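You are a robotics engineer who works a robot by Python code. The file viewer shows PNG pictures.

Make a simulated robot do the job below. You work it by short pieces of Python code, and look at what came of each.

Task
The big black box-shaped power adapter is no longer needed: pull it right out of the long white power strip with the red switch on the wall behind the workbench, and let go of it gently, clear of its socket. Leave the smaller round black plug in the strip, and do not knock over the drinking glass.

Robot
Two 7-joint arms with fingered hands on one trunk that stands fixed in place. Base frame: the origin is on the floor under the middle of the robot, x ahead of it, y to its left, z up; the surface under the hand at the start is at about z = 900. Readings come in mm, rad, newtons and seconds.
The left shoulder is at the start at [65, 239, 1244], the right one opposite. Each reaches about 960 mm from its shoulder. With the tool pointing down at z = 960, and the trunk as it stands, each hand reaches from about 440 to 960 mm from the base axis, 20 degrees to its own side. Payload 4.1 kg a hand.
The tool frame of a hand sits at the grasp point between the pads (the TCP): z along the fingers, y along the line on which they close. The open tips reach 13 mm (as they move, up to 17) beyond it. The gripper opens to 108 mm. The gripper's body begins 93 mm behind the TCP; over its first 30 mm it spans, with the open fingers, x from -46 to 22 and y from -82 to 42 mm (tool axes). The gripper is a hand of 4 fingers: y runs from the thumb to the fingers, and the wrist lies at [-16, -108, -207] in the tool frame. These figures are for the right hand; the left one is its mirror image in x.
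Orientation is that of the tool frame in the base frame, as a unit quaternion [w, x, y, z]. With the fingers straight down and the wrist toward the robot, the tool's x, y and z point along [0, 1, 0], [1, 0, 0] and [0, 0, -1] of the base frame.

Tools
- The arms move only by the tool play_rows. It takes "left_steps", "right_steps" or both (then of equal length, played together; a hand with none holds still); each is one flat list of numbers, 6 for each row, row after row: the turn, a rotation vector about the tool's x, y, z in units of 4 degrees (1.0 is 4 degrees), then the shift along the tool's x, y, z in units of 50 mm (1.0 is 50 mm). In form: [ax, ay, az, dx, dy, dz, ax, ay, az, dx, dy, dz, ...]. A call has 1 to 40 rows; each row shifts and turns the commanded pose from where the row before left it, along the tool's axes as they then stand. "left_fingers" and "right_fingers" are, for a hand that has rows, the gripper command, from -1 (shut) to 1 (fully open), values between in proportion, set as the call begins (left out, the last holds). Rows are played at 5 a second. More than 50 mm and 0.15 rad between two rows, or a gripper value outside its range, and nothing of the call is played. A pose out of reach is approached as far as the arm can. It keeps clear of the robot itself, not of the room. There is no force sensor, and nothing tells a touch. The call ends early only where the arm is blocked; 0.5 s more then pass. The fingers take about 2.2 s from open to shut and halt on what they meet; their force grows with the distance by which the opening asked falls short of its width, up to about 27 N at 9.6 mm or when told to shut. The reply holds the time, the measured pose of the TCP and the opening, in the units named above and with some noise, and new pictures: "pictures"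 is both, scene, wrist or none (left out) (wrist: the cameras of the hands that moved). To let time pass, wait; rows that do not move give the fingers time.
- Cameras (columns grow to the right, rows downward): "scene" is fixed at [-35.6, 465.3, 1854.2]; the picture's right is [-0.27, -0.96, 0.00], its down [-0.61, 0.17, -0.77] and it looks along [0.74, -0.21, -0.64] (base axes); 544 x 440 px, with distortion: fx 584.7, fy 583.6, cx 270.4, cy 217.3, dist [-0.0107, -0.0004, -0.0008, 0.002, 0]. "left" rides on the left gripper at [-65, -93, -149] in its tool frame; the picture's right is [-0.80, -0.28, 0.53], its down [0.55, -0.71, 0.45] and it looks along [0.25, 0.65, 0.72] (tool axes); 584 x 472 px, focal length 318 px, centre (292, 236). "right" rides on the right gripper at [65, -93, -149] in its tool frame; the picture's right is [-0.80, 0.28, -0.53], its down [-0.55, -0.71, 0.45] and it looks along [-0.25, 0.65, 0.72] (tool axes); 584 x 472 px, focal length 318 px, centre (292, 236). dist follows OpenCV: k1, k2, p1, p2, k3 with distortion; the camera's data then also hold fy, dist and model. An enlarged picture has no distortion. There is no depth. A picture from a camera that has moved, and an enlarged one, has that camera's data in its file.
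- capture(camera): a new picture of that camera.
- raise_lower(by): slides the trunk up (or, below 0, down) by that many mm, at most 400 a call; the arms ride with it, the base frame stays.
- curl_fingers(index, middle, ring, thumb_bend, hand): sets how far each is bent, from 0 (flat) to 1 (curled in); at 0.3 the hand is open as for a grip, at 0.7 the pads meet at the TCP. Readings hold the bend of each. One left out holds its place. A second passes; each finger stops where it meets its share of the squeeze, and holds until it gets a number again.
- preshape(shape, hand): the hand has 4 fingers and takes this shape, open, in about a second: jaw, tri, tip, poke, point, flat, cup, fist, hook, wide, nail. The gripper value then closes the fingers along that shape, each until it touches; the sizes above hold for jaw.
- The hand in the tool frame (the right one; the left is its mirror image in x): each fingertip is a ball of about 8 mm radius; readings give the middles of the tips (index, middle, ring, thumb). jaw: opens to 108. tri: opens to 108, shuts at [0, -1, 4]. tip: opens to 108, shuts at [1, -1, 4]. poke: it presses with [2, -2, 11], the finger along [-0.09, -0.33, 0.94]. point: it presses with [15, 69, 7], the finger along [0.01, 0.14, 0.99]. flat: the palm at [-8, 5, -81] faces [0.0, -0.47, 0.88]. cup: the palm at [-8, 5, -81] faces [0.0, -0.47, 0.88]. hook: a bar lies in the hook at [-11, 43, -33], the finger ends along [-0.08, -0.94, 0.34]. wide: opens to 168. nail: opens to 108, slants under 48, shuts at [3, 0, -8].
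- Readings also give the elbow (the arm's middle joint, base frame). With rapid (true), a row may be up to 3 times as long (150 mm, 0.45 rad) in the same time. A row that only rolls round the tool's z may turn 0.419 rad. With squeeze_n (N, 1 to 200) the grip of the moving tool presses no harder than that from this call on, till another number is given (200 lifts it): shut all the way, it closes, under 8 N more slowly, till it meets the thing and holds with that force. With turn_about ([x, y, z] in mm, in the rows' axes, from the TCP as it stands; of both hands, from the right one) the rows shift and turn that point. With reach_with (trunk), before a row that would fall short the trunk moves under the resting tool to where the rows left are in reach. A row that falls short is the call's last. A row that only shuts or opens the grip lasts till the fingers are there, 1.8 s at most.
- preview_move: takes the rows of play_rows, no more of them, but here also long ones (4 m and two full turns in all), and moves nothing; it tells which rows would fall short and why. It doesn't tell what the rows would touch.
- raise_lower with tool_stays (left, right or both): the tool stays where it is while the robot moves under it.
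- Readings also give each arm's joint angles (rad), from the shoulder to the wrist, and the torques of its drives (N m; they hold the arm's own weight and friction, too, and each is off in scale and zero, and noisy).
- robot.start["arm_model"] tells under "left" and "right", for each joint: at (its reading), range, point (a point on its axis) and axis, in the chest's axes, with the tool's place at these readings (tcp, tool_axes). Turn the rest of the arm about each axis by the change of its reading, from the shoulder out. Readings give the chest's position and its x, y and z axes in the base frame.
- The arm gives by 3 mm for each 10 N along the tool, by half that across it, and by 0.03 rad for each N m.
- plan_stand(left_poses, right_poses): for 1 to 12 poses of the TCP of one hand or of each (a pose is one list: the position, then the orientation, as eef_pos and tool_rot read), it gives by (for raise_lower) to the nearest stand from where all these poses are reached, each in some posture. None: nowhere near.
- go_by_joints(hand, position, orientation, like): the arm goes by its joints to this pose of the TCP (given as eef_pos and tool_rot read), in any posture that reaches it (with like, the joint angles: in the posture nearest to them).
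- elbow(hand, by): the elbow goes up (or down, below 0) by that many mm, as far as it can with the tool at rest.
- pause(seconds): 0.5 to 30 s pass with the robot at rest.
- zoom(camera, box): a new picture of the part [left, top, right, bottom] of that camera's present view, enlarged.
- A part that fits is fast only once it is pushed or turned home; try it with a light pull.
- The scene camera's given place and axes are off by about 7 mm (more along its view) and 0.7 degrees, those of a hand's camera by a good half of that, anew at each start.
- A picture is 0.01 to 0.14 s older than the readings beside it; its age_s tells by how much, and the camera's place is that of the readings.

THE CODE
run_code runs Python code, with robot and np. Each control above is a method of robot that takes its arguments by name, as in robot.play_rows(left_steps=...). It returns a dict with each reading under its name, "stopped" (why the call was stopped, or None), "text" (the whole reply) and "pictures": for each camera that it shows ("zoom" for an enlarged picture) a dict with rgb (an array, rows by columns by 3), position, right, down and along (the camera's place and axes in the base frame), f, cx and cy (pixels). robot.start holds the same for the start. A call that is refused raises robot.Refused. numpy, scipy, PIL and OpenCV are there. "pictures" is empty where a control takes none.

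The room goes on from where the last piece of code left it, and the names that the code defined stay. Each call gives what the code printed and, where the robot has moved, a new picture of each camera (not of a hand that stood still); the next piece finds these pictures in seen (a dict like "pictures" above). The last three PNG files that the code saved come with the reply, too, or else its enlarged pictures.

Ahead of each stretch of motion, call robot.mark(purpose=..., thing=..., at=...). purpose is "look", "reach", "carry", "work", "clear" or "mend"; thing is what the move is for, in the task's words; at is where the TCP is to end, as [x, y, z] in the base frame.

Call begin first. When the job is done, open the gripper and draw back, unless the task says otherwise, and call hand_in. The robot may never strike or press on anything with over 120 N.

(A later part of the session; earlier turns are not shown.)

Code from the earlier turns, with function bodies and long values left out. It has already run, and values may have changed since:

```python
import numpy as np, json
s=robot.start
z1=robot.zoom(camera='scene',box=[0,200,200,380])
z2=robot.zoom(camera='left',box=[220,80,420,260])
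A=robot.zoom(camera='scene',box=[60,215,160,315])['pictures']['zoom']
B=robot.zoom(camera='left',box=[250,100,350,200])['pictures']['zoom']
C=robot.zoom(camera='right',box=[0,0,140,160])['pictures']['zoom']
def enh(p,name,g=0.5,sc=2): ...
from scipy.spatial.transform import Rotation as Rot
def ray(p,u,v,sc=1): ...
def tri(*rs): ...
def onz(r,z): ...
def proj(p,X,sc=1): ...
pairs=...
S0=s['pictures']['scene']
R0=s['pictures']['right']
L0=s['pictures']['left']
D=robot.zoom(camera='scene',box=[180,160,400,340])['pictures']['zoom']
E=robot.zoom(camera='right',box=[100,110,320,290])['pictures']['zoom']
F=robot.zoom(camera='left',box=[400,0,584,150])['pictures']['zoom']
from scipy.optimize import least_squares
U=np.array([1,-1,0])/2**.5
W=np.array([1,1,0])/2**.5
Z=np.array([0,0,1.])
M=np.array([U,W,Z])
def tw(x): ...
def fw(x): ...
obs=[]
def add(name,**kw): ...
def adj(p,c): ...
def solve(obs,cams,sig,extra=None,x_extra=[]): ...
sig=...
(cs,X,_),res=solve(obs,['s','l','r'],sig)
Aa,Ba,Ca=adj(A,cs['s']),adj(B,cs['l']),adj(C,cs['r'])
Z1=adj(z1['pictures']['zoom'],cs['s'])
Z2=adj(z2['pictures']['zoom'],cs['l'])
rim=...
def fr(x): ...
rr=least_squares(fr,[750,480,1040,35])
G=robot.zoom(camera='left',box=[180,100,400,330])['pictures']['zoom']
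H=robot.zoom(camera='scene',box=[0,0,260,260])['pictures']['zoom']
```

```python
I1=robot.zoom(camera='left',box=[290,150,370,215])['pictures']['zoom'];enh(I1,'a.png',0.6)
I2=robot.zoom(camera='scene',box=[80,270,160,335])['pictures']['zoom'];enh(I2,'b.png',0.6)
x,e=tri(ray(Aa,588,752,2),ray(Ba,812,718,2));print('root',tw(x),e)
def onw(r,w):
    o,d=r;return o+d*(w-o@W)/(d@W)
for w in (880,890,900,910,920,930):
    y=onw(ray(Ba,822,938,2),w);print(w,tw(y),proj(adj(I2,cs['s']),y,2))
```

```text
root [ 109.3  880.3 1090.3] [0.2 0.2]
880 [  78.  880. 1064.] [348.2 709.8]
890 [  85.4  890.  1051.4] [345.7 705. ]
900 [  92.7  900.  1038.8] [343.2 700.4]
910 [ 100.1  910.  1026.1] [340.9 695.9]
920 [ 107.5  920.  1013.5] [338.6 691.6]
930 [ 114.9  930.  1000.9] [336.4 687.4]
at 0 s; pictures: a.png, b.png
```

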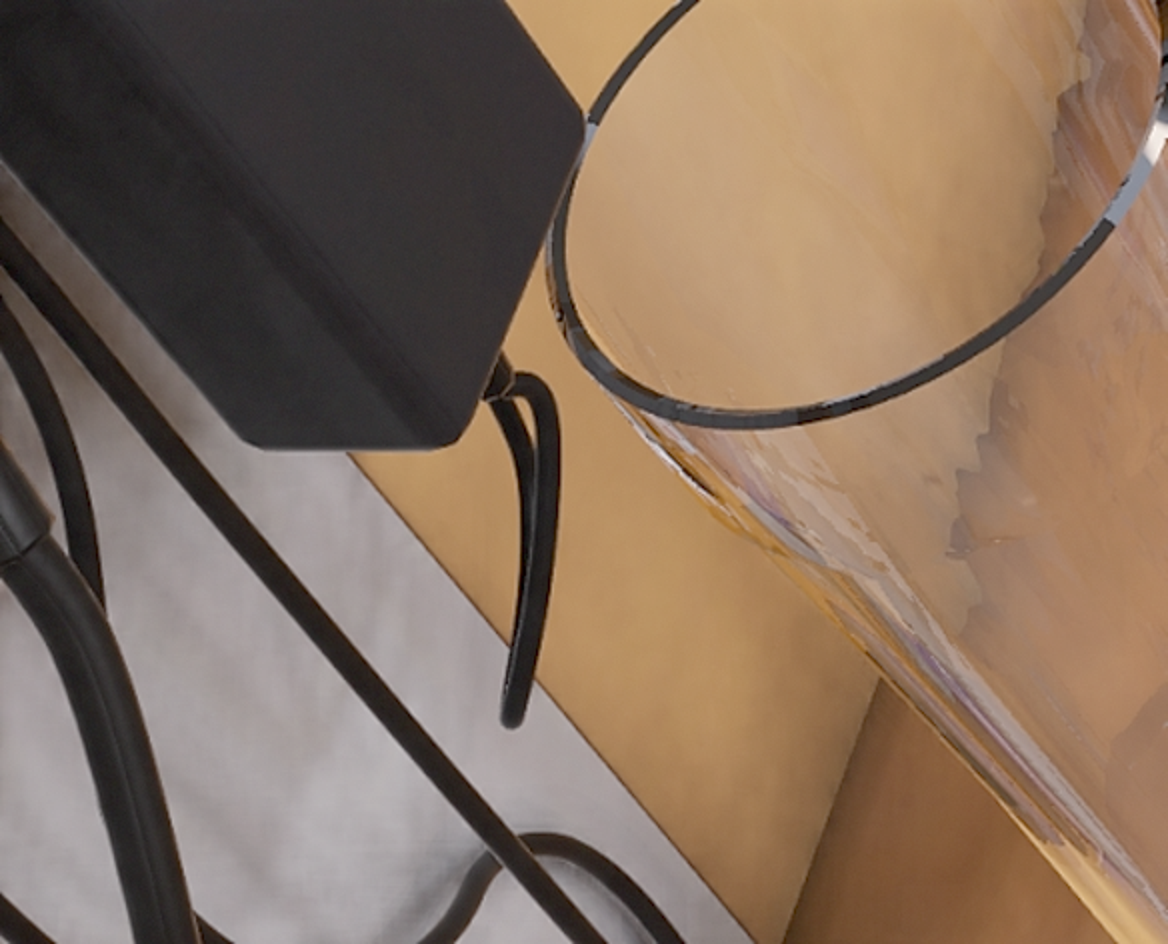

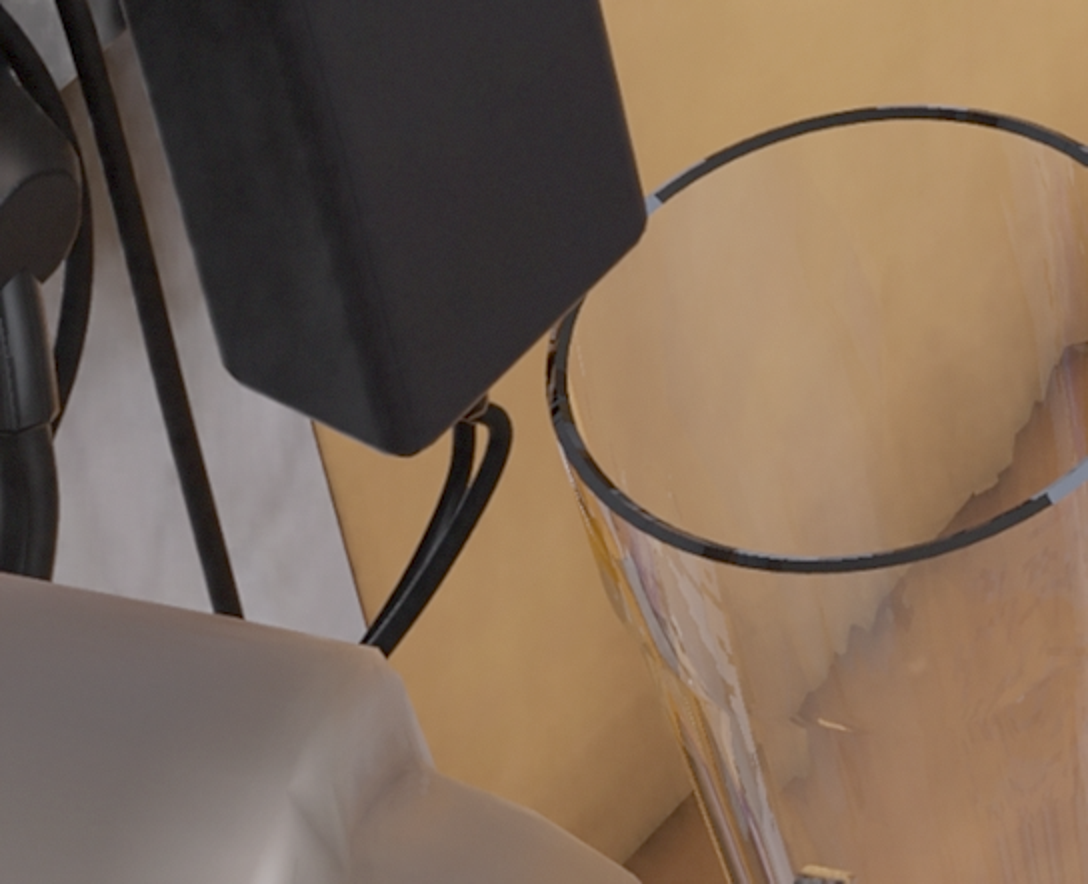

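```python
def q2R(q): return Rot.from_quat([q[1],q[2],q[3],q[0]]).as_matrix()
def R2q(R): q=Rot.from_matrix(R).as_quat(); return [q[3],q[0],q[1],q[2]]
def Rw(pitch,yaw=0,roll=0):
    t=np.radians(pitch); z=np.cos(t)*W-np.sin(t)*Z; y=U; x=np.cross(y,z)
    R=np.column_stack([x,y,z])
    return Rot.from_rotvec(Z*np.radians(yaw)).as_matrix()@R@Rot.from_rotvec([0,0,np.radians(roll)]).as_matrix()
cmd=[np.array(s['left_eef_pos'],float),q2R(s['left_tool_rot'])]
def rows_from(poses,start=None):
    p,R=start or cmd; out=[]
    for p2,R2 in poses:
        a=Rot.from_matrix(R.T@R2).as_rotvec(); d=R.T@(p2-p)
        assert np.linalg.norm(a)<0.15 and np.linalg.norm(d)<50,(a,d)
        out+=list(np.degrees(a)/4)+list(d/50); p,R=p2,R2
    return [float(v) for v in out]
def smooth(t): return t*t*(3-2*t)
def path(p1,R1,n,via=None,start=None,ease=True):
    p0,R0_=start or cmd; rv=Rot.from_matrix(R0_.T@R1).as_rotvec(); out=[]
    for i in range(1,n+1):
        t=smooth(i/n) if ease else i/n
        p=p0+(p1-p0)*t if via is None else (1-t)**2*p0+2*t*(1-t)*via+t*t*p1
        out.append((p,R0_@Rot.from_rotvec(rv*t).as_matrix()))
    return out
def play(poses,**kw):
    r=robot.play_rows(left_steps=rows_from(poses),**kw)
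    cmd[0],cmd[1]=poses[-1]
    rep(r);return r
def rep(r):
    R=q2R(r['left_tool_rot'])
    print('t',r['time_s'],'stopped',r['stopped'],'tcp(wall)',tw(r['left_eef_pos']),'cmd',tw(cmd[0]),'roterr',np.degrees(Rot.from_matrix(cmd[1].T@R).as_rotvec()).round(2).tolist(),'width',r['left_gripper_width'])
    print(' elbow',tw(r['left_elbow']),'q',r['left_joint angles'],'tau',r['left_joint torques'],'chest',r['chest position'])
    print(' tips',[tw(np.array(r['left_eef_pos'])+R@np.array(t)).round(1).tolist() for t in r['left_fingertips']],r['left_bend'])
pre=path(fw([118,800,1172]),Rw(10),20,via=fw([20,700,1250]))
ins=path(fw([118,890,1157]),Rw(10),5,start=pre[-1])
print(robot.preview_move(left_steps=rows_from(pre+ins))['text'])
print(robot.plan_stand(left_poses=[list(fw([118,890,1157]))+R2q(Rw(10)),list(fw([20,800,940]))+R2q(Rw(85))])['text'])
```

```text
every row is in reach
left fingertips at the last pose, as now bent (base frame): [[756.0, 504.0, 1148.0], [759.0, 505.0, 1167.0], [758.0, 505.0, 1185.0], [670.0, 591.0, 1164.0]]
by: 0.0
at 0 s; pictures: scene
```

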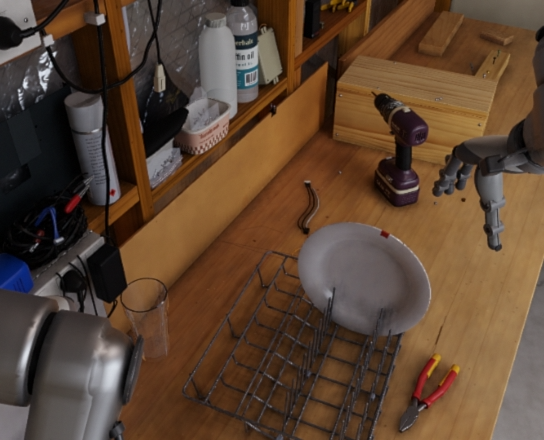

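```python
am=s['arm_model']['left']
chest=np.array(s['chest position']);CA=np.array(s['chest axes']).T
q0=np.array(am['at']);lim=np.array(am['range'])
def fk(q):
    R=np.eye(3);t=np.zeros(3);pts=[];axs=[]
    for i in range(7):
        p=np.array(am['point'][i]);a=np.array(am['axis'][i]);a=a/np.linalg.norm(a)
        pts.append(chest+CA@(R@p+t));axs.append(CA@R@a)
        Ri=Rot.from_rotvec(a*(q[i]-q0[i])).as_matrix()
        t=t+R@(p-Ri@p);R=R@Ri
    return chest+CA@(R@np.array(am['tcp'])+t),CA@R@np.array(am['tool_axes']).T,np.array(pts),np.array(axs)
def jac(q):
    p,R,pts,axs=fk(q)
    return np.vstack([np.cross(axs,p-pts).T/1000,axs.T])
def ik(q,p1,R1):
    q=q.copy()
    for _ in range(30):
        p,R,_,_=fk(q);e=np.r_[(p1-p)/1000,Rot.from_matrix(R1@R.T).as_rotvec()]
        J=jac(q);q+=J.T@np.linalg.solve(J@J.T+1e-4*np.eye(6),e)
    return q
print(fk(q0)[:2])
q=q0
for p,R in pre+ins:
    q=ik(q,p,R);pts=fk(q)[2];print(q.round(2).tolist(),tw(pts[3]),tw(pts[5]))
La=adj(L0,cs['l'])
for n,uv,z in [('rack corner',(855,470),965),('rack c2',(1168,478),965),('charger',(830,805),950),('charger2',(680,742),950),('drill',(975,690),960),('drill2',(990,800),960),('cable',(690,608),903),('cable',(718,720),903),('usb',(640,625),903)]:
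    print(n,tw(onz(ray(La,*uv,2),z)))
```

```text
(array([ 367.5,  570.6, 1325.6]), array([[ 0.,  1.,  0.],
       [ 1., -0.,  0.],
       [ 0.,  0., -1.]]))
[-0.26, 1.54, 1.18, 2.02, 1.73, -1.82, 0.39] [-403.   476.4 1262.1] [-228.   602.4 1530.1]
[-0.26, 1.54, 1.16, 2.04, 1.71, -1.79, 0.38] [-402.8  476.6 1261.9] [-219.9  599.3 1526.1]
[-0.26, 1.54, 1.14, 2.08, 1.68, -1.75, 0.37] [-402.5  476.9 1261.9] [-207.3  594.5 1519.5]
[-0.26, 1.55, 1.1, 2.13, 1.63, -1.7, 0.35] [-402.1  477.3 1262.3] [-191.2  588.5 1510.3]
[-0.27, 1.55, 1.06, 2.18, 1.57, -1.64, 0.33] [-401.5  477.9 1263.5] [-172.6  581.7 1498.4]
[-0.28, 1.56, 1.0, 2.23, 1.49, -1.57, 0.32] [-400.6  478.5 1266.1] [-152.2  574.7 1483.8]
[-0.3, 1.58, 0.93, 2.29, 1.39, -1.48, 0.3] [-399.4  479.4 1270.2] [-131.2  568.  1466.4]
[-0.31, 1.6, 0.85, 2.33, 1.27, -1.39, 0.29] [-397.6  480.5 1276.5] [-110.3  562.3 1446.6]
[-0.33, 1.63, 0.76, 2.36, 1.13, -1.3, 0.3] [-394.8  482.1 1285.3] [ -90.2  557.9 1424.6]
[-0.35, 1.67, 0.65, 2.38, 0.97, -1.2, 0.32] [-390.5  484.3 1297.1] [ -71.4  555.4 1400.9]
[-0.37, 1.72, 0.54, 2.39, 0.79, -1.09, 0.36] [-383.9  487.2 1312.5] [ -54.5  555.  1376.1]
[-0.39, 1.79, 0.41, 2.37, 0.59, -0.99, 0.44] [-374.   490.6 1332.7] [ -39.6  556.8 1350.9]
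[-0.41, 1.89, 0.28, 2.33, 0.37, -0.9, 0.56] [-358.8  493.8 1360.2] [ -26.9  560.7 1326.2]
[-0.46, 2.01, 0.19, 2.27, 0.14, -0.82, 0.76] [-335.   496.4 1394.1] [ -16.4  566.4 1302.5]
[-0.57, 2.11, 0.19, 2.2, -0.07, -0.79, 0.93] [-307.9  501.3 1417.9] [  -7.9  573.2 1280.9]
[-0.68, 2.18, 0.22, 2.14, -0.21, -0.8, 1.04] [-285.5  508.4 1427.2] [  -1.2  580.5 1261.8]
[-0.77, 2.23, 0.25, 2.08, -0.31, -0.82, 1.1] [-267.8  514.9 1430.4] [   3.7  587.5 1246. ]
[-0.83, 2.26, 0.28, 2.04, -0.38, -0.83, 1.14] [-254.6  520.  1431.1] [   7.1  593.5 1234.1]
[-0.87, 2.28, 0.29, 2.02, -0.42, -0.84, 1.17] [-246.4  523.2 1430.9] [   9.1  597.5 1226.5]
[-0.88, 2.29, 0.29, 2.01, -0.43, -0.85, 1.17] [-243.5  524.3 1430.8] [   9.8  598.9 1223.9]
[-0.9, 2.3, 0.3, 1.97, -0.45, -0.83, 1.2] [-240.5  525.9 1429.7] [   9.8  608.3 1222.3]
[-0.94, 2.31, 0.33, 1.88, -0.49, -0.78, 1.26] [-232.9  530.  1426.7] [   9.8  630.6 1218.6]
[-1.0, 2.34, 0.36, 1.77, -0.54, -0.73, 1.35] [-222.8  535.4 1421.9] [   9.8  657.2 1214.2]
[-1.06, 2.36, 0.39, 1.68, -0.6, -0.68, 1.42] [-213.8  540.2 1416.7] [   9.8  679.6 1210.5]
[-1.08, 2.37, 0.41, 1.64, -0.62, -0.66, 1.46] [-209.8  542.4 1414.2] [   9.8  688.9 1208.9]
rack corner [ 76.9 726.1 965. ]
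rack c2 [ 95.6 531.3 965. ]
charger [-178.2  685.2  950. ]
charger2 [-180.8  808.   950. ]
drill [-73.  613.2 960. ]
drill2 [-136.5  594.3  960. ]
cable [-63.5 864.3 903. ]
cable [-152.5  802.6  903. ]
usb [-94.5 911.9 903. ]
at 0 s; pictures: none, as the robot has not moved
```

```python
robot.mark(purpose='reach',thing='big black box-shaped power adapter',at=fw([118,890,1157]).tolist())
pre=path(fw([119,805,1160]),Rw(10),20,via=fw([30,700,1215]))
r=play(pre,left_fingers=0.25)
```

```text
t 5.0 stopped None tcp(wall) [ 118.3  804.2 1161.2] cmd [ 119.  805. 1160.] roterr [-0.27, -0.26, 0.06] width 66.4
 elbow [-240.7  526.8 1429.8] q [-0.908, 2.3, 0.295, 2.0, -0.459, -0.866, 1.203] tau [14.58, 5.07, 8.11, -1.9, -0.19, -0.62, 0.03] chest [4.4, 2.0, 1244.1]
 tips [[158.9, 805.9, 1152.1], [160.3, 809.7, 1171.0], [160.5, 808.7, 1187.8], [76.7, 808.5, 1164.1]] [0.45, 0.45, 0.45, 0.46]
at 5 s; pictures: scene, left
```

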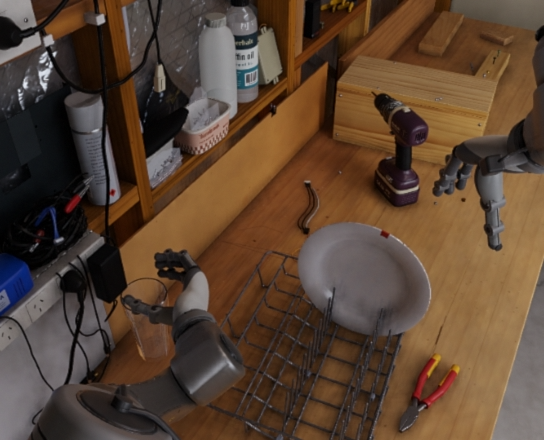

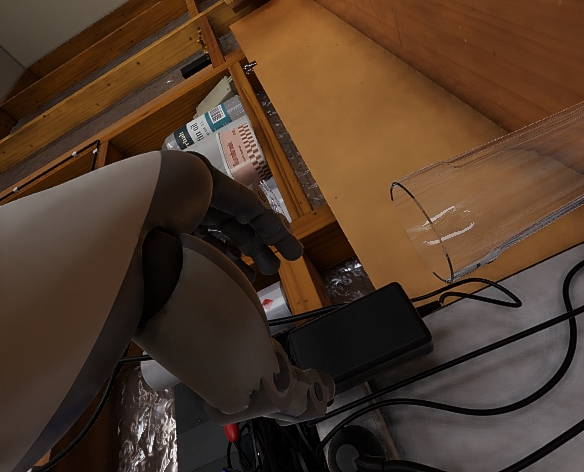

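```python
L1=seen['left'];S1=seen['scene']
J1=robot.zoom(camera='left',box=[260,250,460,410])['pictures']['zoom'];enh(J1,'a.png',0.45)
J2=robot.zoom(camera='left',box=[290,240,584,472])['pictures']['zoom'];enh(J2,'b.png',0.5)
J3=robot.zoom(camera='scene',box=[0,220,200,400])['pictures']['zoom'];enh(J3,'c.png',0.6)
print({a:b for a,b in J1.items() if a!='rgb'})
```

```text
{'position': array([ 473. ,  438.5, 1123. ]), 'right': array([ 0.1,  0.5, -0.9]), 'down': array([-0.1,  0.9,  0.5]), 'along': array([1. , 0.1, 0.1]), 'f': 928.8, 'cx': 93.4, 'cy': -38.5, 'age_s': 0.051}
at 5 s; pictures: a.png, b.png, c.png
```

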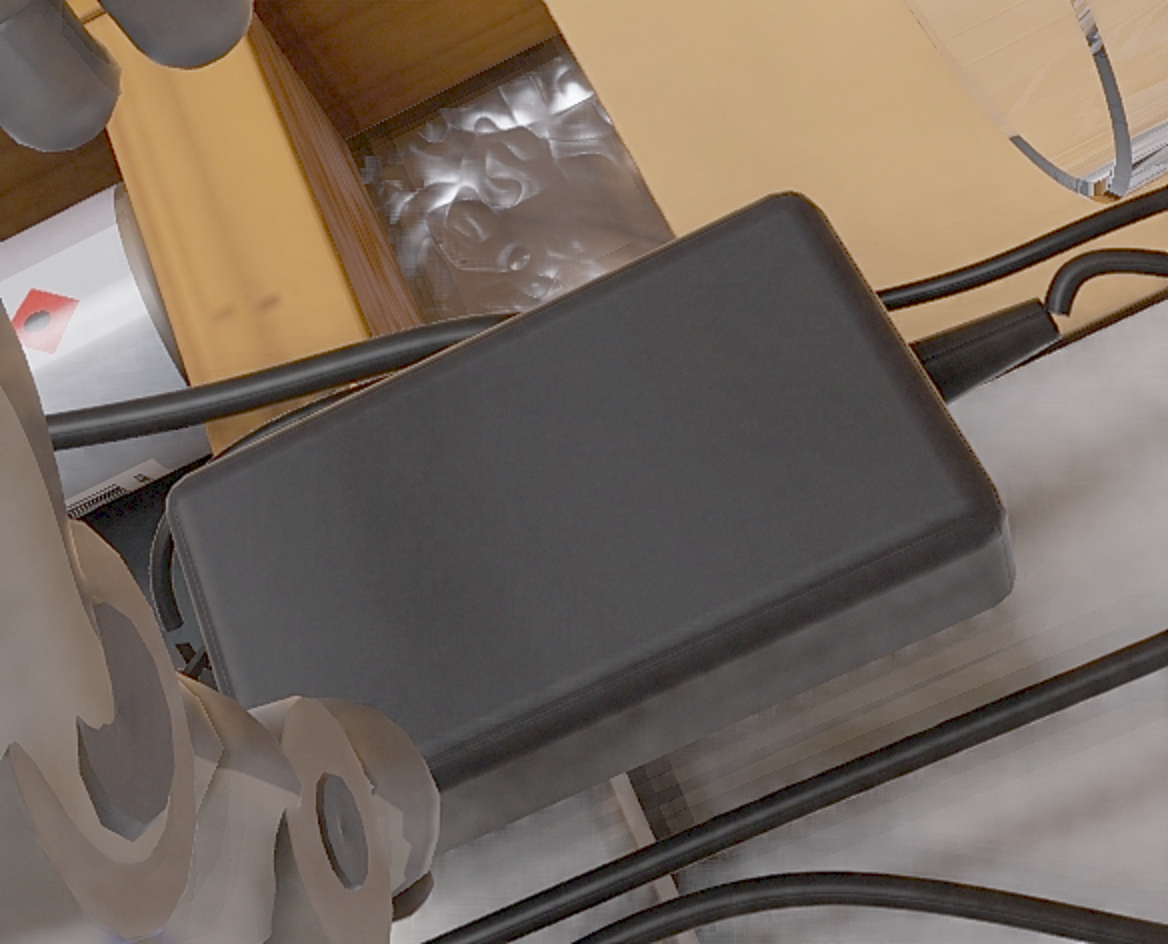

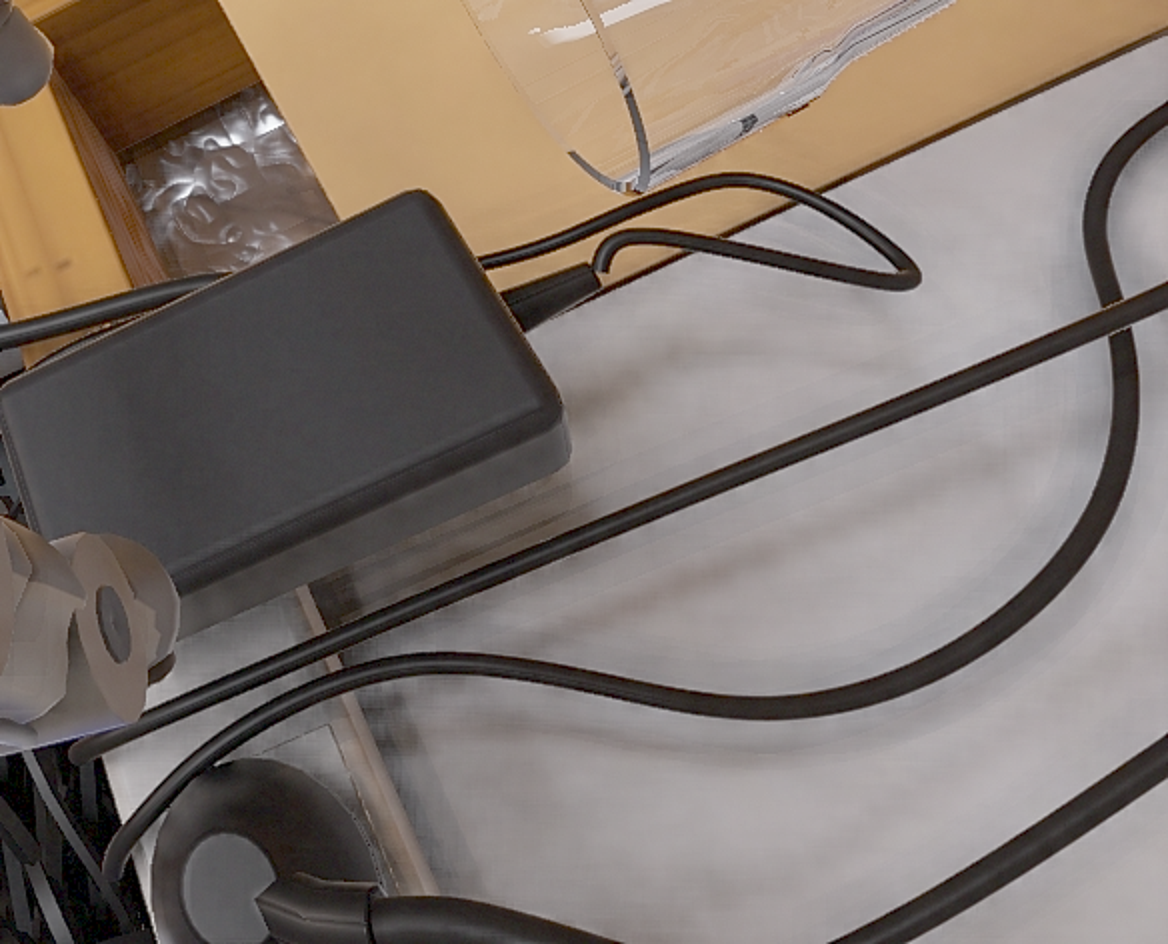

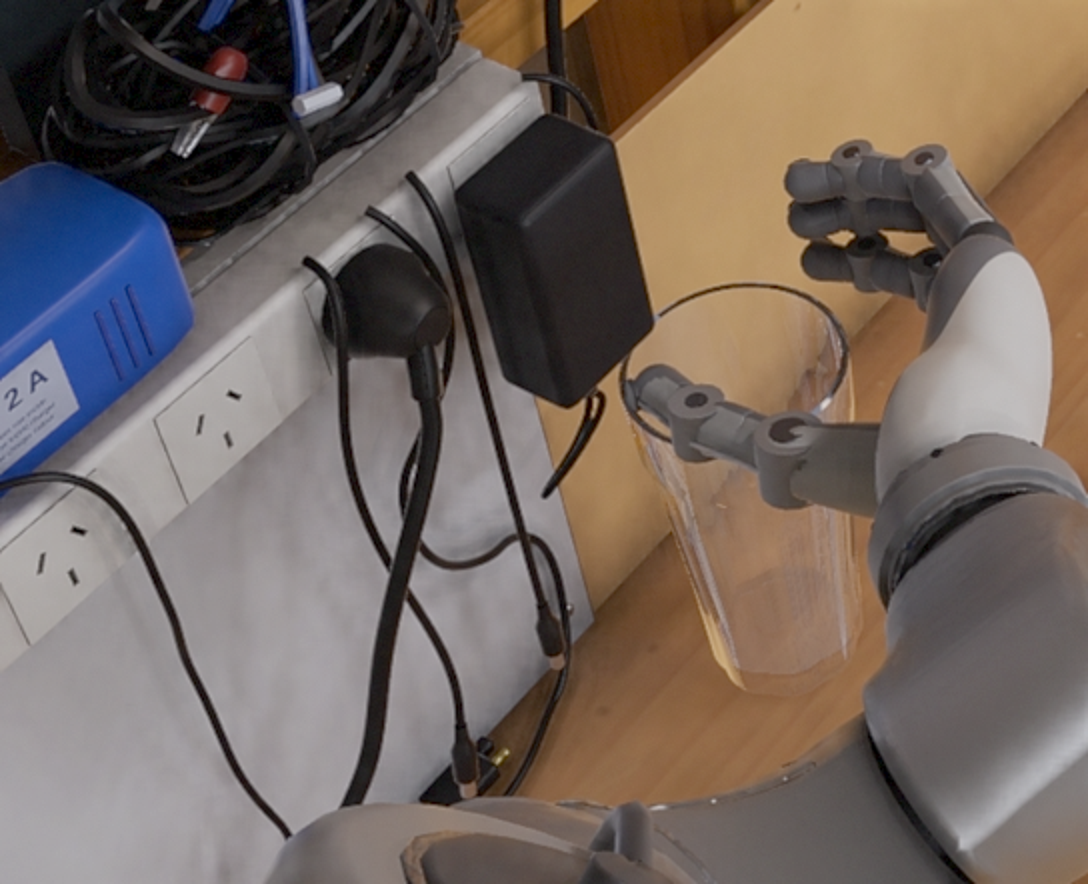

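```python
def adj(p,c):   # correction in the camera's own frame
    Cm=np.column_stack([p['right'],p['down'],p['along']])
    Cn=Cm@Rot.from_rotvec(c[3:]).as_matrix()
    q=dict(p);q['position']=p['position']+Cm@c[:3]
    q['right'],q['down'],q['along']=Cn.T
    return q
camof={'A':'s','D':'s','S0':'s','I2':'s','J3':'s','B':'l','F':'l','L0':'l','I1':'l','E':'r','C':'r','R0':'r','J1':'l','J2':'l','L1':'l'}
def add(name,sg=1.5,**kw):
    for k,uv in kw.items():
        obs.append((camof[k],globals()[k],name,np.array(uv,float),1 if k in('C','L1') else 2,sg))
obs0=list(obs)
add('cable1',4,J2=(80,755));add('cable2',4,J2=(112,873));add('plug face',4,J2=(228,888))
add('relief',3,J1=(1050,320),I1=(500,392),I2=(478,412))
add('loop',4,J2=(912,280),I1=(512,718),J3=(546,493))
add('usbtip',3,J3=(557,664),G=(793,517)) if False else None
# fingertips in the scene picture
Rr=q2R(r['left_tool_rot']);tips=[np.array(r['left_eef_pos'])+Rr@np.array(t) for t in r['left_fingertips']]
def rbox_sil(p,sc,b,pts,rad=4):
    # distance (mm) of rays to rounded box surface
    out=[]
    lo=np.array([b[0],b[2],b[4]])+rad;hi=np.array([b[1],b[3],b[5]])-rad
    for q in pts:
        o,d=ray(p,*q,sc);o=tw(o);d=tw(d);t0=((lo+hi)/2-o)@d
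        t=t0+np.linspace(-70,70,281)[:,None];y=o+t*d
        e=np.maximum(lo-y,y-hi);dist=np.linalg.norm(np.maximum(e,0),axis=1)+np.minimum(e.max(1),0)
        out.append(dist.min()-rad)
    return out
sil=[('s',A,2,[(420,318),(565,268),(660,470),(620,708),(485,757),(382,565)]),
     ('l',B,2,[(428,320),(545,205),(745,372),(828,665),(715,763),(515,608)]),
     ('l',J1,2,[(300,423),(680,238),(850,258),(975,462),(900,657),(520,820),(195,610)])]
def extra(cs,X,xe):
    out=[]
    for c,p,sc,pts in sil: out+=list(np.array(rbox_sil(adj(p,cs[c]),sc,xe,pts))/0.5)
    for t,uv in zip([tips[2],tips[1],tips[0]],[(805,180),(808,218),(822,262)]):
        out+=list((proj(adj(J3,cs['s']),t,2)-uv)/5)
    return out
(cs,X,box),res=solve(obs,['s','l','r'],sig,extra,[93,141,875,905,1097,1192])
print(res.cost,'box',box,np.diff(box)[::2])
for c in cs: print(c,cs[c][:3],np.degrees(cs[c][3:]).round(2).tolist())
for n in X: print(n,tw(X[n]))
print(np.array(extra(cs,X,box)))
```

```text
13.841718576982036 box [  93.5  142.8  874.2  906.1 1097.8 1192.3] [49.3 31.9 94.6]
s [-4.   0.5  0.1] [-0.23, 0.07, 0.04]
l [-0.5 -1.6  7.3] [0.21, -0.15, -0.1]
r [ 0.5  1.2 -0.3] [-0.02, -0.05, 0.06]
bspot [ 308.6  941.  1100.2]
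bspot2 [664.7 940.5 951.7]
cable1 [  84.7  910.5 1205.9]
cable2 [  65.2  909.4 1206.1]
cable3 [  37.3  909.1 1207.5]
loop [  99.6  907.2 1030.6]
nub [418.4 775.5 964.1]
plate corner [  99.6  909.6 1197.1]
plate corner2 [ 138.3  908.8 1198.1]
plate3 [  33.4  908.9 1197.9]
plug face [  53.2  877.8 1178.8]
red [ 422.   510.9 1164.8]
redend [635.  777.2 903.5]
relief [ 117.1  888.5 1079.6]
stripcorner [ 146.3  936.8 1201.6]
t_ball [904.  791.6 901.9]
t_kink [599.  867.9 901.5]
t_spot [541.7 856.  901.6]
t_spot2 [709.2 740.  901.8]
t_spot3 [801.5 810.5 901.6]
tine [ 403.4  587.7 1003. ]
tine2 [ 374.3  584.3 1003.4]
whiteend [798.2 824.4 903.1]
[-0.2  0.4 -1.6 -0.9 -0.6 -0.3 -0.1 -0.5  0.2  1.2 -0.7  0.5  0.2  0.4
  0.5  0.   1.4 -0.   0.4  0.1 -0.2  0.2 -0.8 -0.  -0.5]
at 5 s; pictures: none, as the robot has not moved
```

```python
K1=robot.zoom(camera='left',box=[268,295,348,375])['pictures']['zoom'];enh(K1,'a.png',0.4)
K2=robot.zoom(camera='scene',box=[75,215,135,275])['pictures']['zoom'];enh(K2,'b.png',0.5)
def cal(p,c): return adj(p,cs[c])
def curve_match(p1,sc1,pts1,p2,sc2,pts2):
    pts2=np.array(pts2,float);tt=np.linspace(0,len(pts2)-1,600)
    dense=np.c_[np.interp(tt,range(len(pts2)),pts2[:,0]),np.interp(tt,range(len(pts2)),pts2[:,1])]
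    for q in pts1:
        r1=ray(p1,*q,sc1);c=[tri(r1,ray(p2,*d,sc2)) for d in dense]
        i=int(np.argmin([e.sum() for x,e in c]));print(q,dense[i],tw(c[i][0]),c[i][1])
curve_match(cal(J1,'l'),2,[(172,622),(160,580),(165,530),(230,450),(280,420),(330,398)],cal(A,'s'),2,[(460,183),(500,184),(540,198),(570,225),(585,255),(590,280),(605,350),(620,420)])
print()
curve_match(cal(J2,'l'),2,[(485,261),(560,240),(650,200),(735,180),(800,195),(870,235)],cal(I2,'s'),2,[(450,300),(463,400),(465,450),(450,510),(410,580),(368,645),(345,690)])
print()
curve_match(cal(J2,'l'),2,[(602,265),(615,243),(650,236),(750,255),(850,278)],cal(I2,'s'),2,[(485,412),(500,418),(500,445),(475,500),(430,575),(380,650),(345,700)])
```

```text
(172, 622) [620. 420.] [ 116.6  855.5 1189. ] [0. 0.]
(160, 580) [499.3 184. ] [ 143.8  905.1 1204.7] [0. 0.]
(165, 530) [589.8 279.2] [ 139.3  881.2 1194.5] [0. 0.]
(230, 450) [570.1 225.1] [ 155.2  901.  1187.2] [0.4 0.4]
(280, 420) [585.1 255.5] [ 156.2  900.5 1178.4] [0. 0.]
(330, 398) [534.8 196.2] [ 167.6  924.2 1174.6] [0. 0.]

(485, 261) [450. 300.] [ 126.7  893.4 1093.3] [3.9 3.9]
(560, 240) [450. 300.] [ 132.5  905.5 1078. ] [0.4 0.4]
(650, 200) [460.  377.1] [ 134.4  910.3 1058. ] [0. 0.]
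(735, 180) [459.8 470.6] [ 131.   910.9 1042.3] [0. 0.]
(800, 195) [429.  546.8] [ 123.1  911.3 1034.4] [0. 0.]
(870, 235) [376.1 632.5] [ 110.8  910.9 1029.5] [0. 0.]

(602, 265) [500.  432.9] [ 116.9  883.9 1078.4] [0. 0.]
(615, 243) [490.9 414.3] [ 122.3  891.3 1072.7] [0. 0.]
(650, 236) [494.9 456.2] [ 120.3  890.1 1067. ] [0. 0.]
(750, 255) [441.  556.7] [ 111.2  894.4 1053.9] [0. 0.]
(850, 278) [380.6 649.1] [ 102.2  899.9 1041.1] [0. 0.]
at 5 s; pictures: a.png, b.png
```

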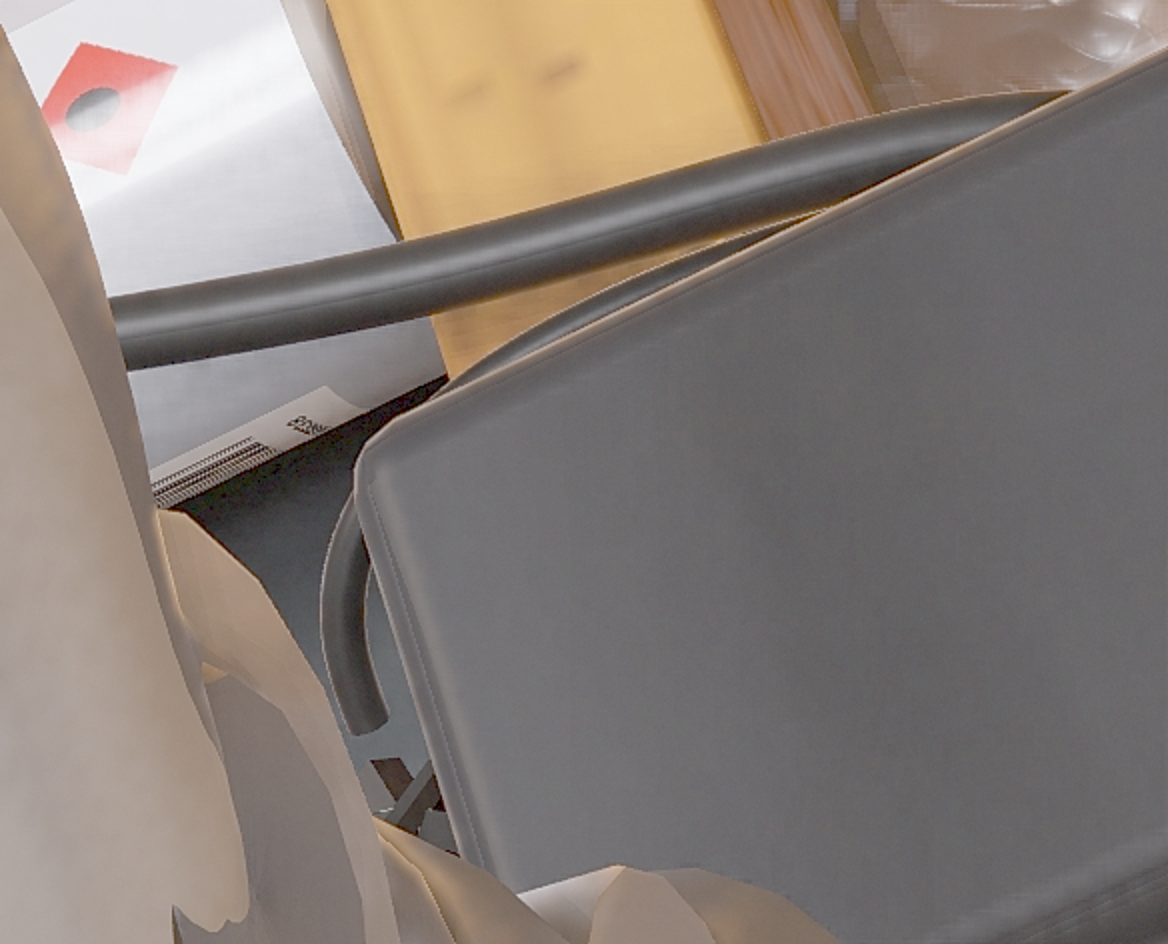

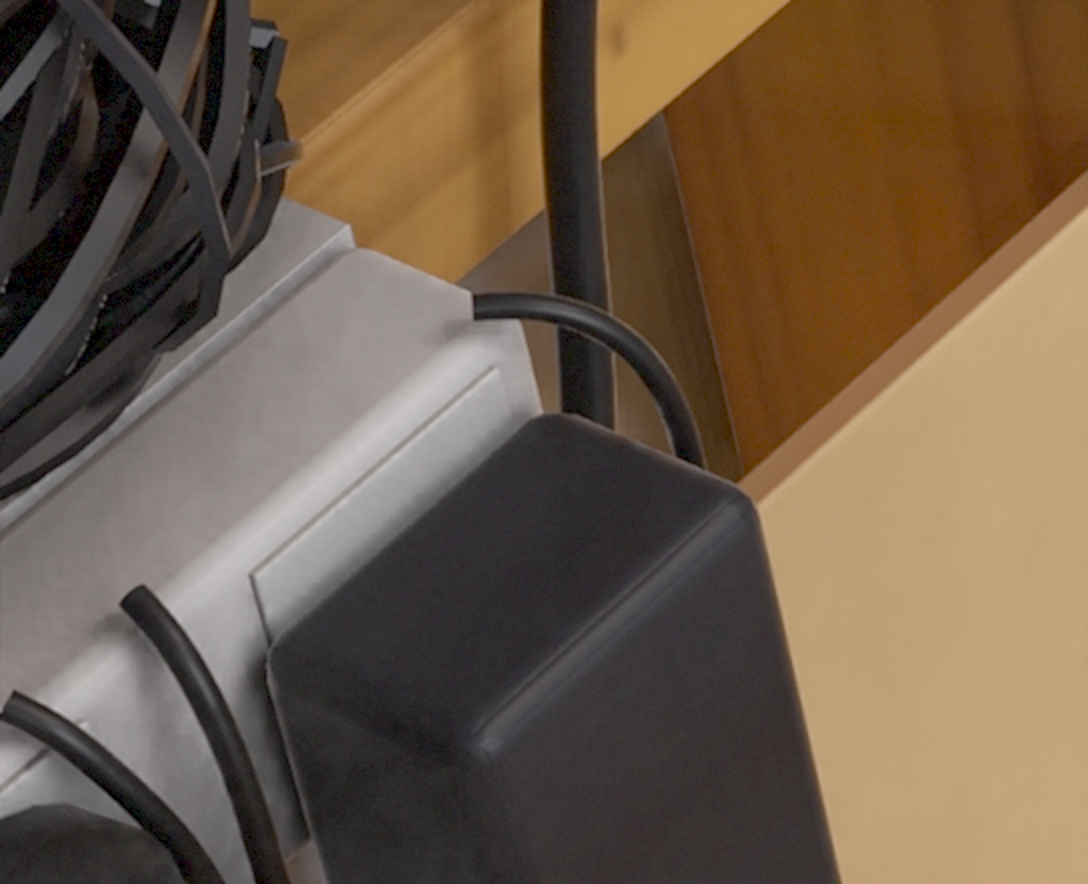

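```python
r=play(path(fw([118.8,885.5,1157]),Rw(10),7))
T1=robot.zoom(camera='scene',box=[50,220,170,320])['pictures']['zoom'];enh(T1,'a.png',0.5)
T2=robot.zoom(camera='left',box=[200,190,440,450])['pictures']['zoom'];enh(T2,'b.png',0.45)
```

```text
t 6.8 stopped None tcp(wall) [ 117.5  884.4 1157.3] cmd [ 118.8  885.5 1157. ] roterr [-0.26, -0.2, 0.21] width 66.4
 elbow [-219.1  538.  1417.4] q [-1.054, 2.351, 0.391, 1.682, -0.602, -0.679, 1.424] tau [16.8, 3.05, 8.19, -3.45, 0.15, -0.74, 0.1] chest [4.8, 2.1, 1244.1]
 tips [[158.1, 886.2, 1148.1], [159.6, 890.0, 1167.0], [159.8, 888.9, 1183.8], [76.0, 888.7, 1160.3]] [0.45, 0.45, 0.45, 0.46]
at 7 s; pictures: scene, left, a.png, b.png
```

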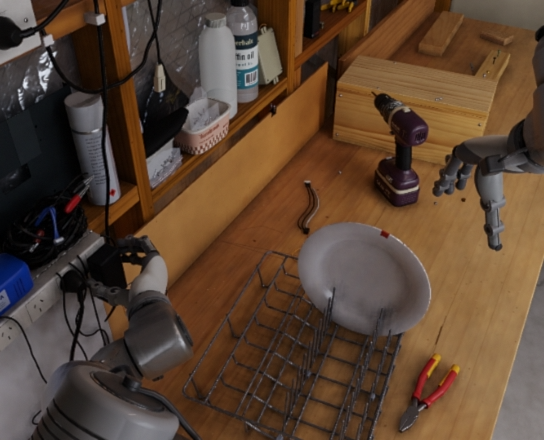

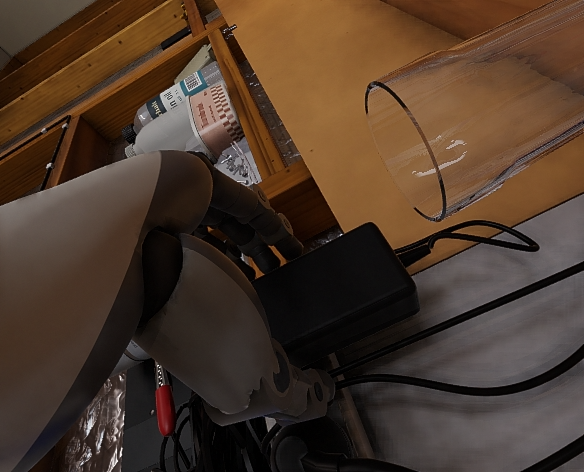

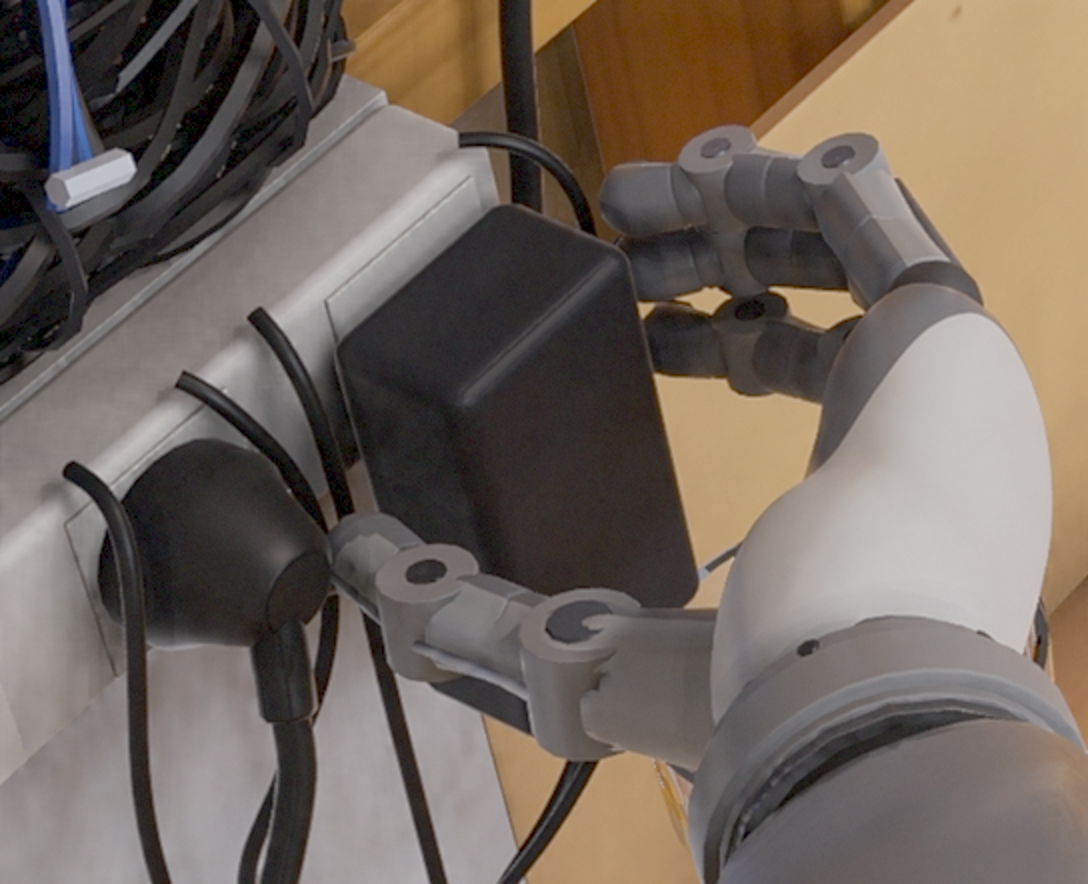

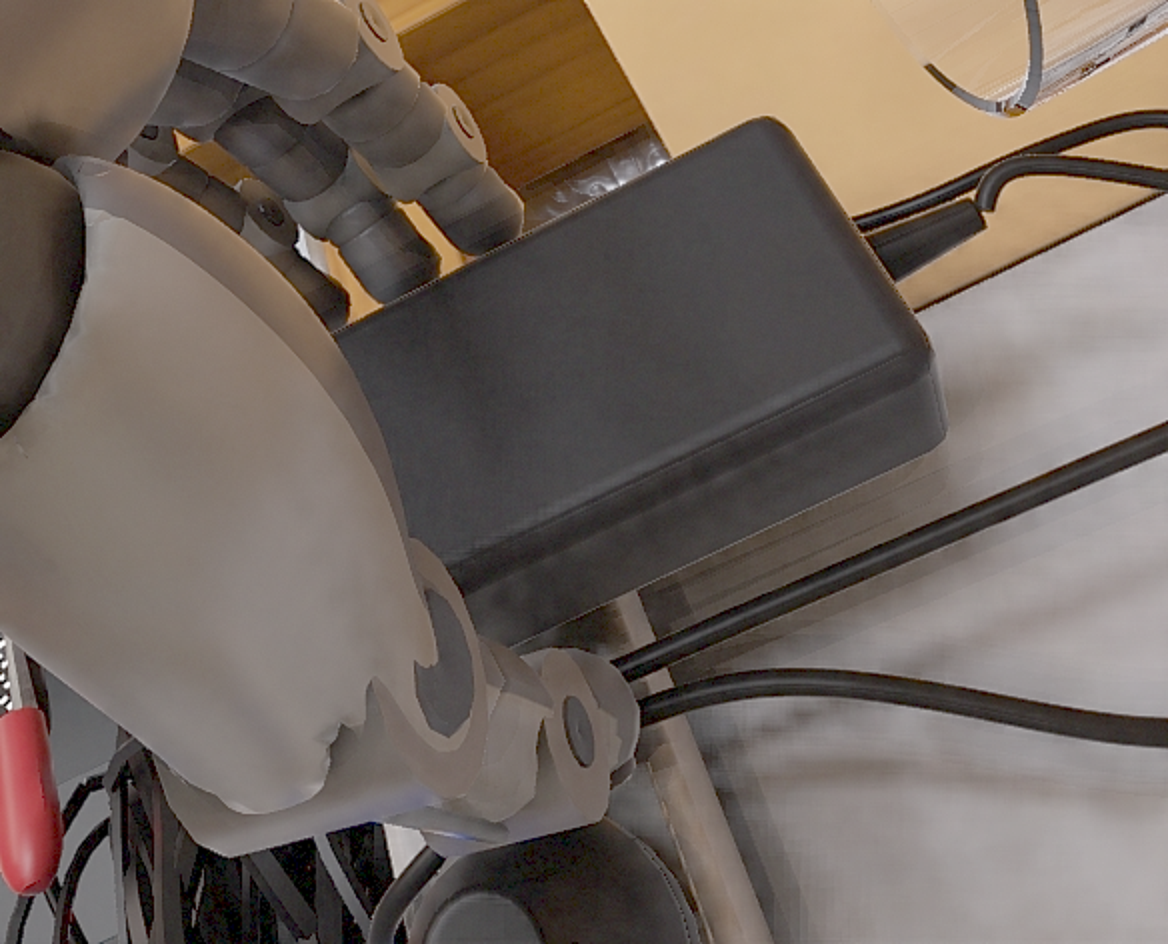

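```python
camof.update(T1='s',T2='l')
sil.append(('l',T2,2,[(400,298),(680,154),(820,165),(900,290),(850,494),(560,625)]))
add('relief',3,T2=(982,215))
(cs,X,box),res=solve(obs,['s','l','r'],sig,extra,box)
print(res.cost,'box',box,np.diff(box)[::2]);print(np.array(extra(cs,X,box)))
for c in cs: print(c,cs[c][:3],np.degrees(cs[c][3:]).round(2).tolist())
Rr=q2R(r['left_tool_rot'])
for t in r['left_fingertips']:
    y=np.array(r['left_eef_pos'])+Rr@np.array(t);print(tw(y),proj(cal(T1,'s'),y,2),proj(cal(T2,'l'),y,2))
print(tw(X['relief']))
```

```text
21.670262874222935 box [  93.1  142.5  874.   906.1 1097.1 1192.2] [49.5 32.1 95.2]
[-0.3  0.2 -1.8 -1.4 -1.  -0.4 -0.2 -0.6  0.   0.7 -1.3  0.3  0.6  1.2
 -0.3 -0.7  1.  -0.2  0.9 -0.5  0.1  2.6  1.9  1.   0.3  0.2 -0.2  0.2
 -0.8  0.  -0.5]
s [-4.6 -1.9 -1. ] [-0.33, 0.1, -0.15]
l [-1.7 -2.7  6.3] [0.02, 0.04, -0.27]
r [ 0.7 -0.1 -0.3] [-0.09, -0.03, -0.07]
[ 158.1  886.2 1148.1] [675.2 341.2] [480.  213.6]
[ 159.6  890.  1167. ] [649.9 260.4] [393.9 265.6]
[ 159.8  888.9 1183.8] [641.  198.4] [311.  302.7]
[  76.   888.7 1160.3] [363.3 556.8] [577.4 716.8]
[ 117.   888.7 1078.7]
at 7 s; pictures: none, as the robot has not moved
```

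```python
r=play([(cmd[0],cmd[1])],left_fingers=-1)
rg=r
T3=robot.zoom(camera='scene',box=[50,220,170,320])['pictures']['zoom'];enh(T3,'a.png',0.5)
T4=robot.zoom(camera='left',box=[200,190,440,450])['pictures']['zoom'];enh(T4,'b.png',0.45)
```

```text
t 8.5 stopped None tcp(wall) [ 117.9  884.4 1157.6] cmd [ 118.8  885.5 1157. ] roterr [-0.26, -0.2, 0.21] width 41.4
 elbow [-218.5  538.1 1418.7] q [-1.052, 2.351, 0.389, 1.682, -0.602, -0.679, 1.422] tau [16.32, 3.04, 7.02, -3.43, 0.43, -0.76, 0.01] chest [4.9, 1.8, 1244.1]
 tips [[147.6, 887.6, 1147.7], [148.9, 889.8, 1165.4], [149.4, 889.0, 1184.1], [89.0, 888.4, 1159.0]] [0.53, 0.53, 0.53, 0.55]
at 9 s; pictures: scene, left, a.png, b.png
```

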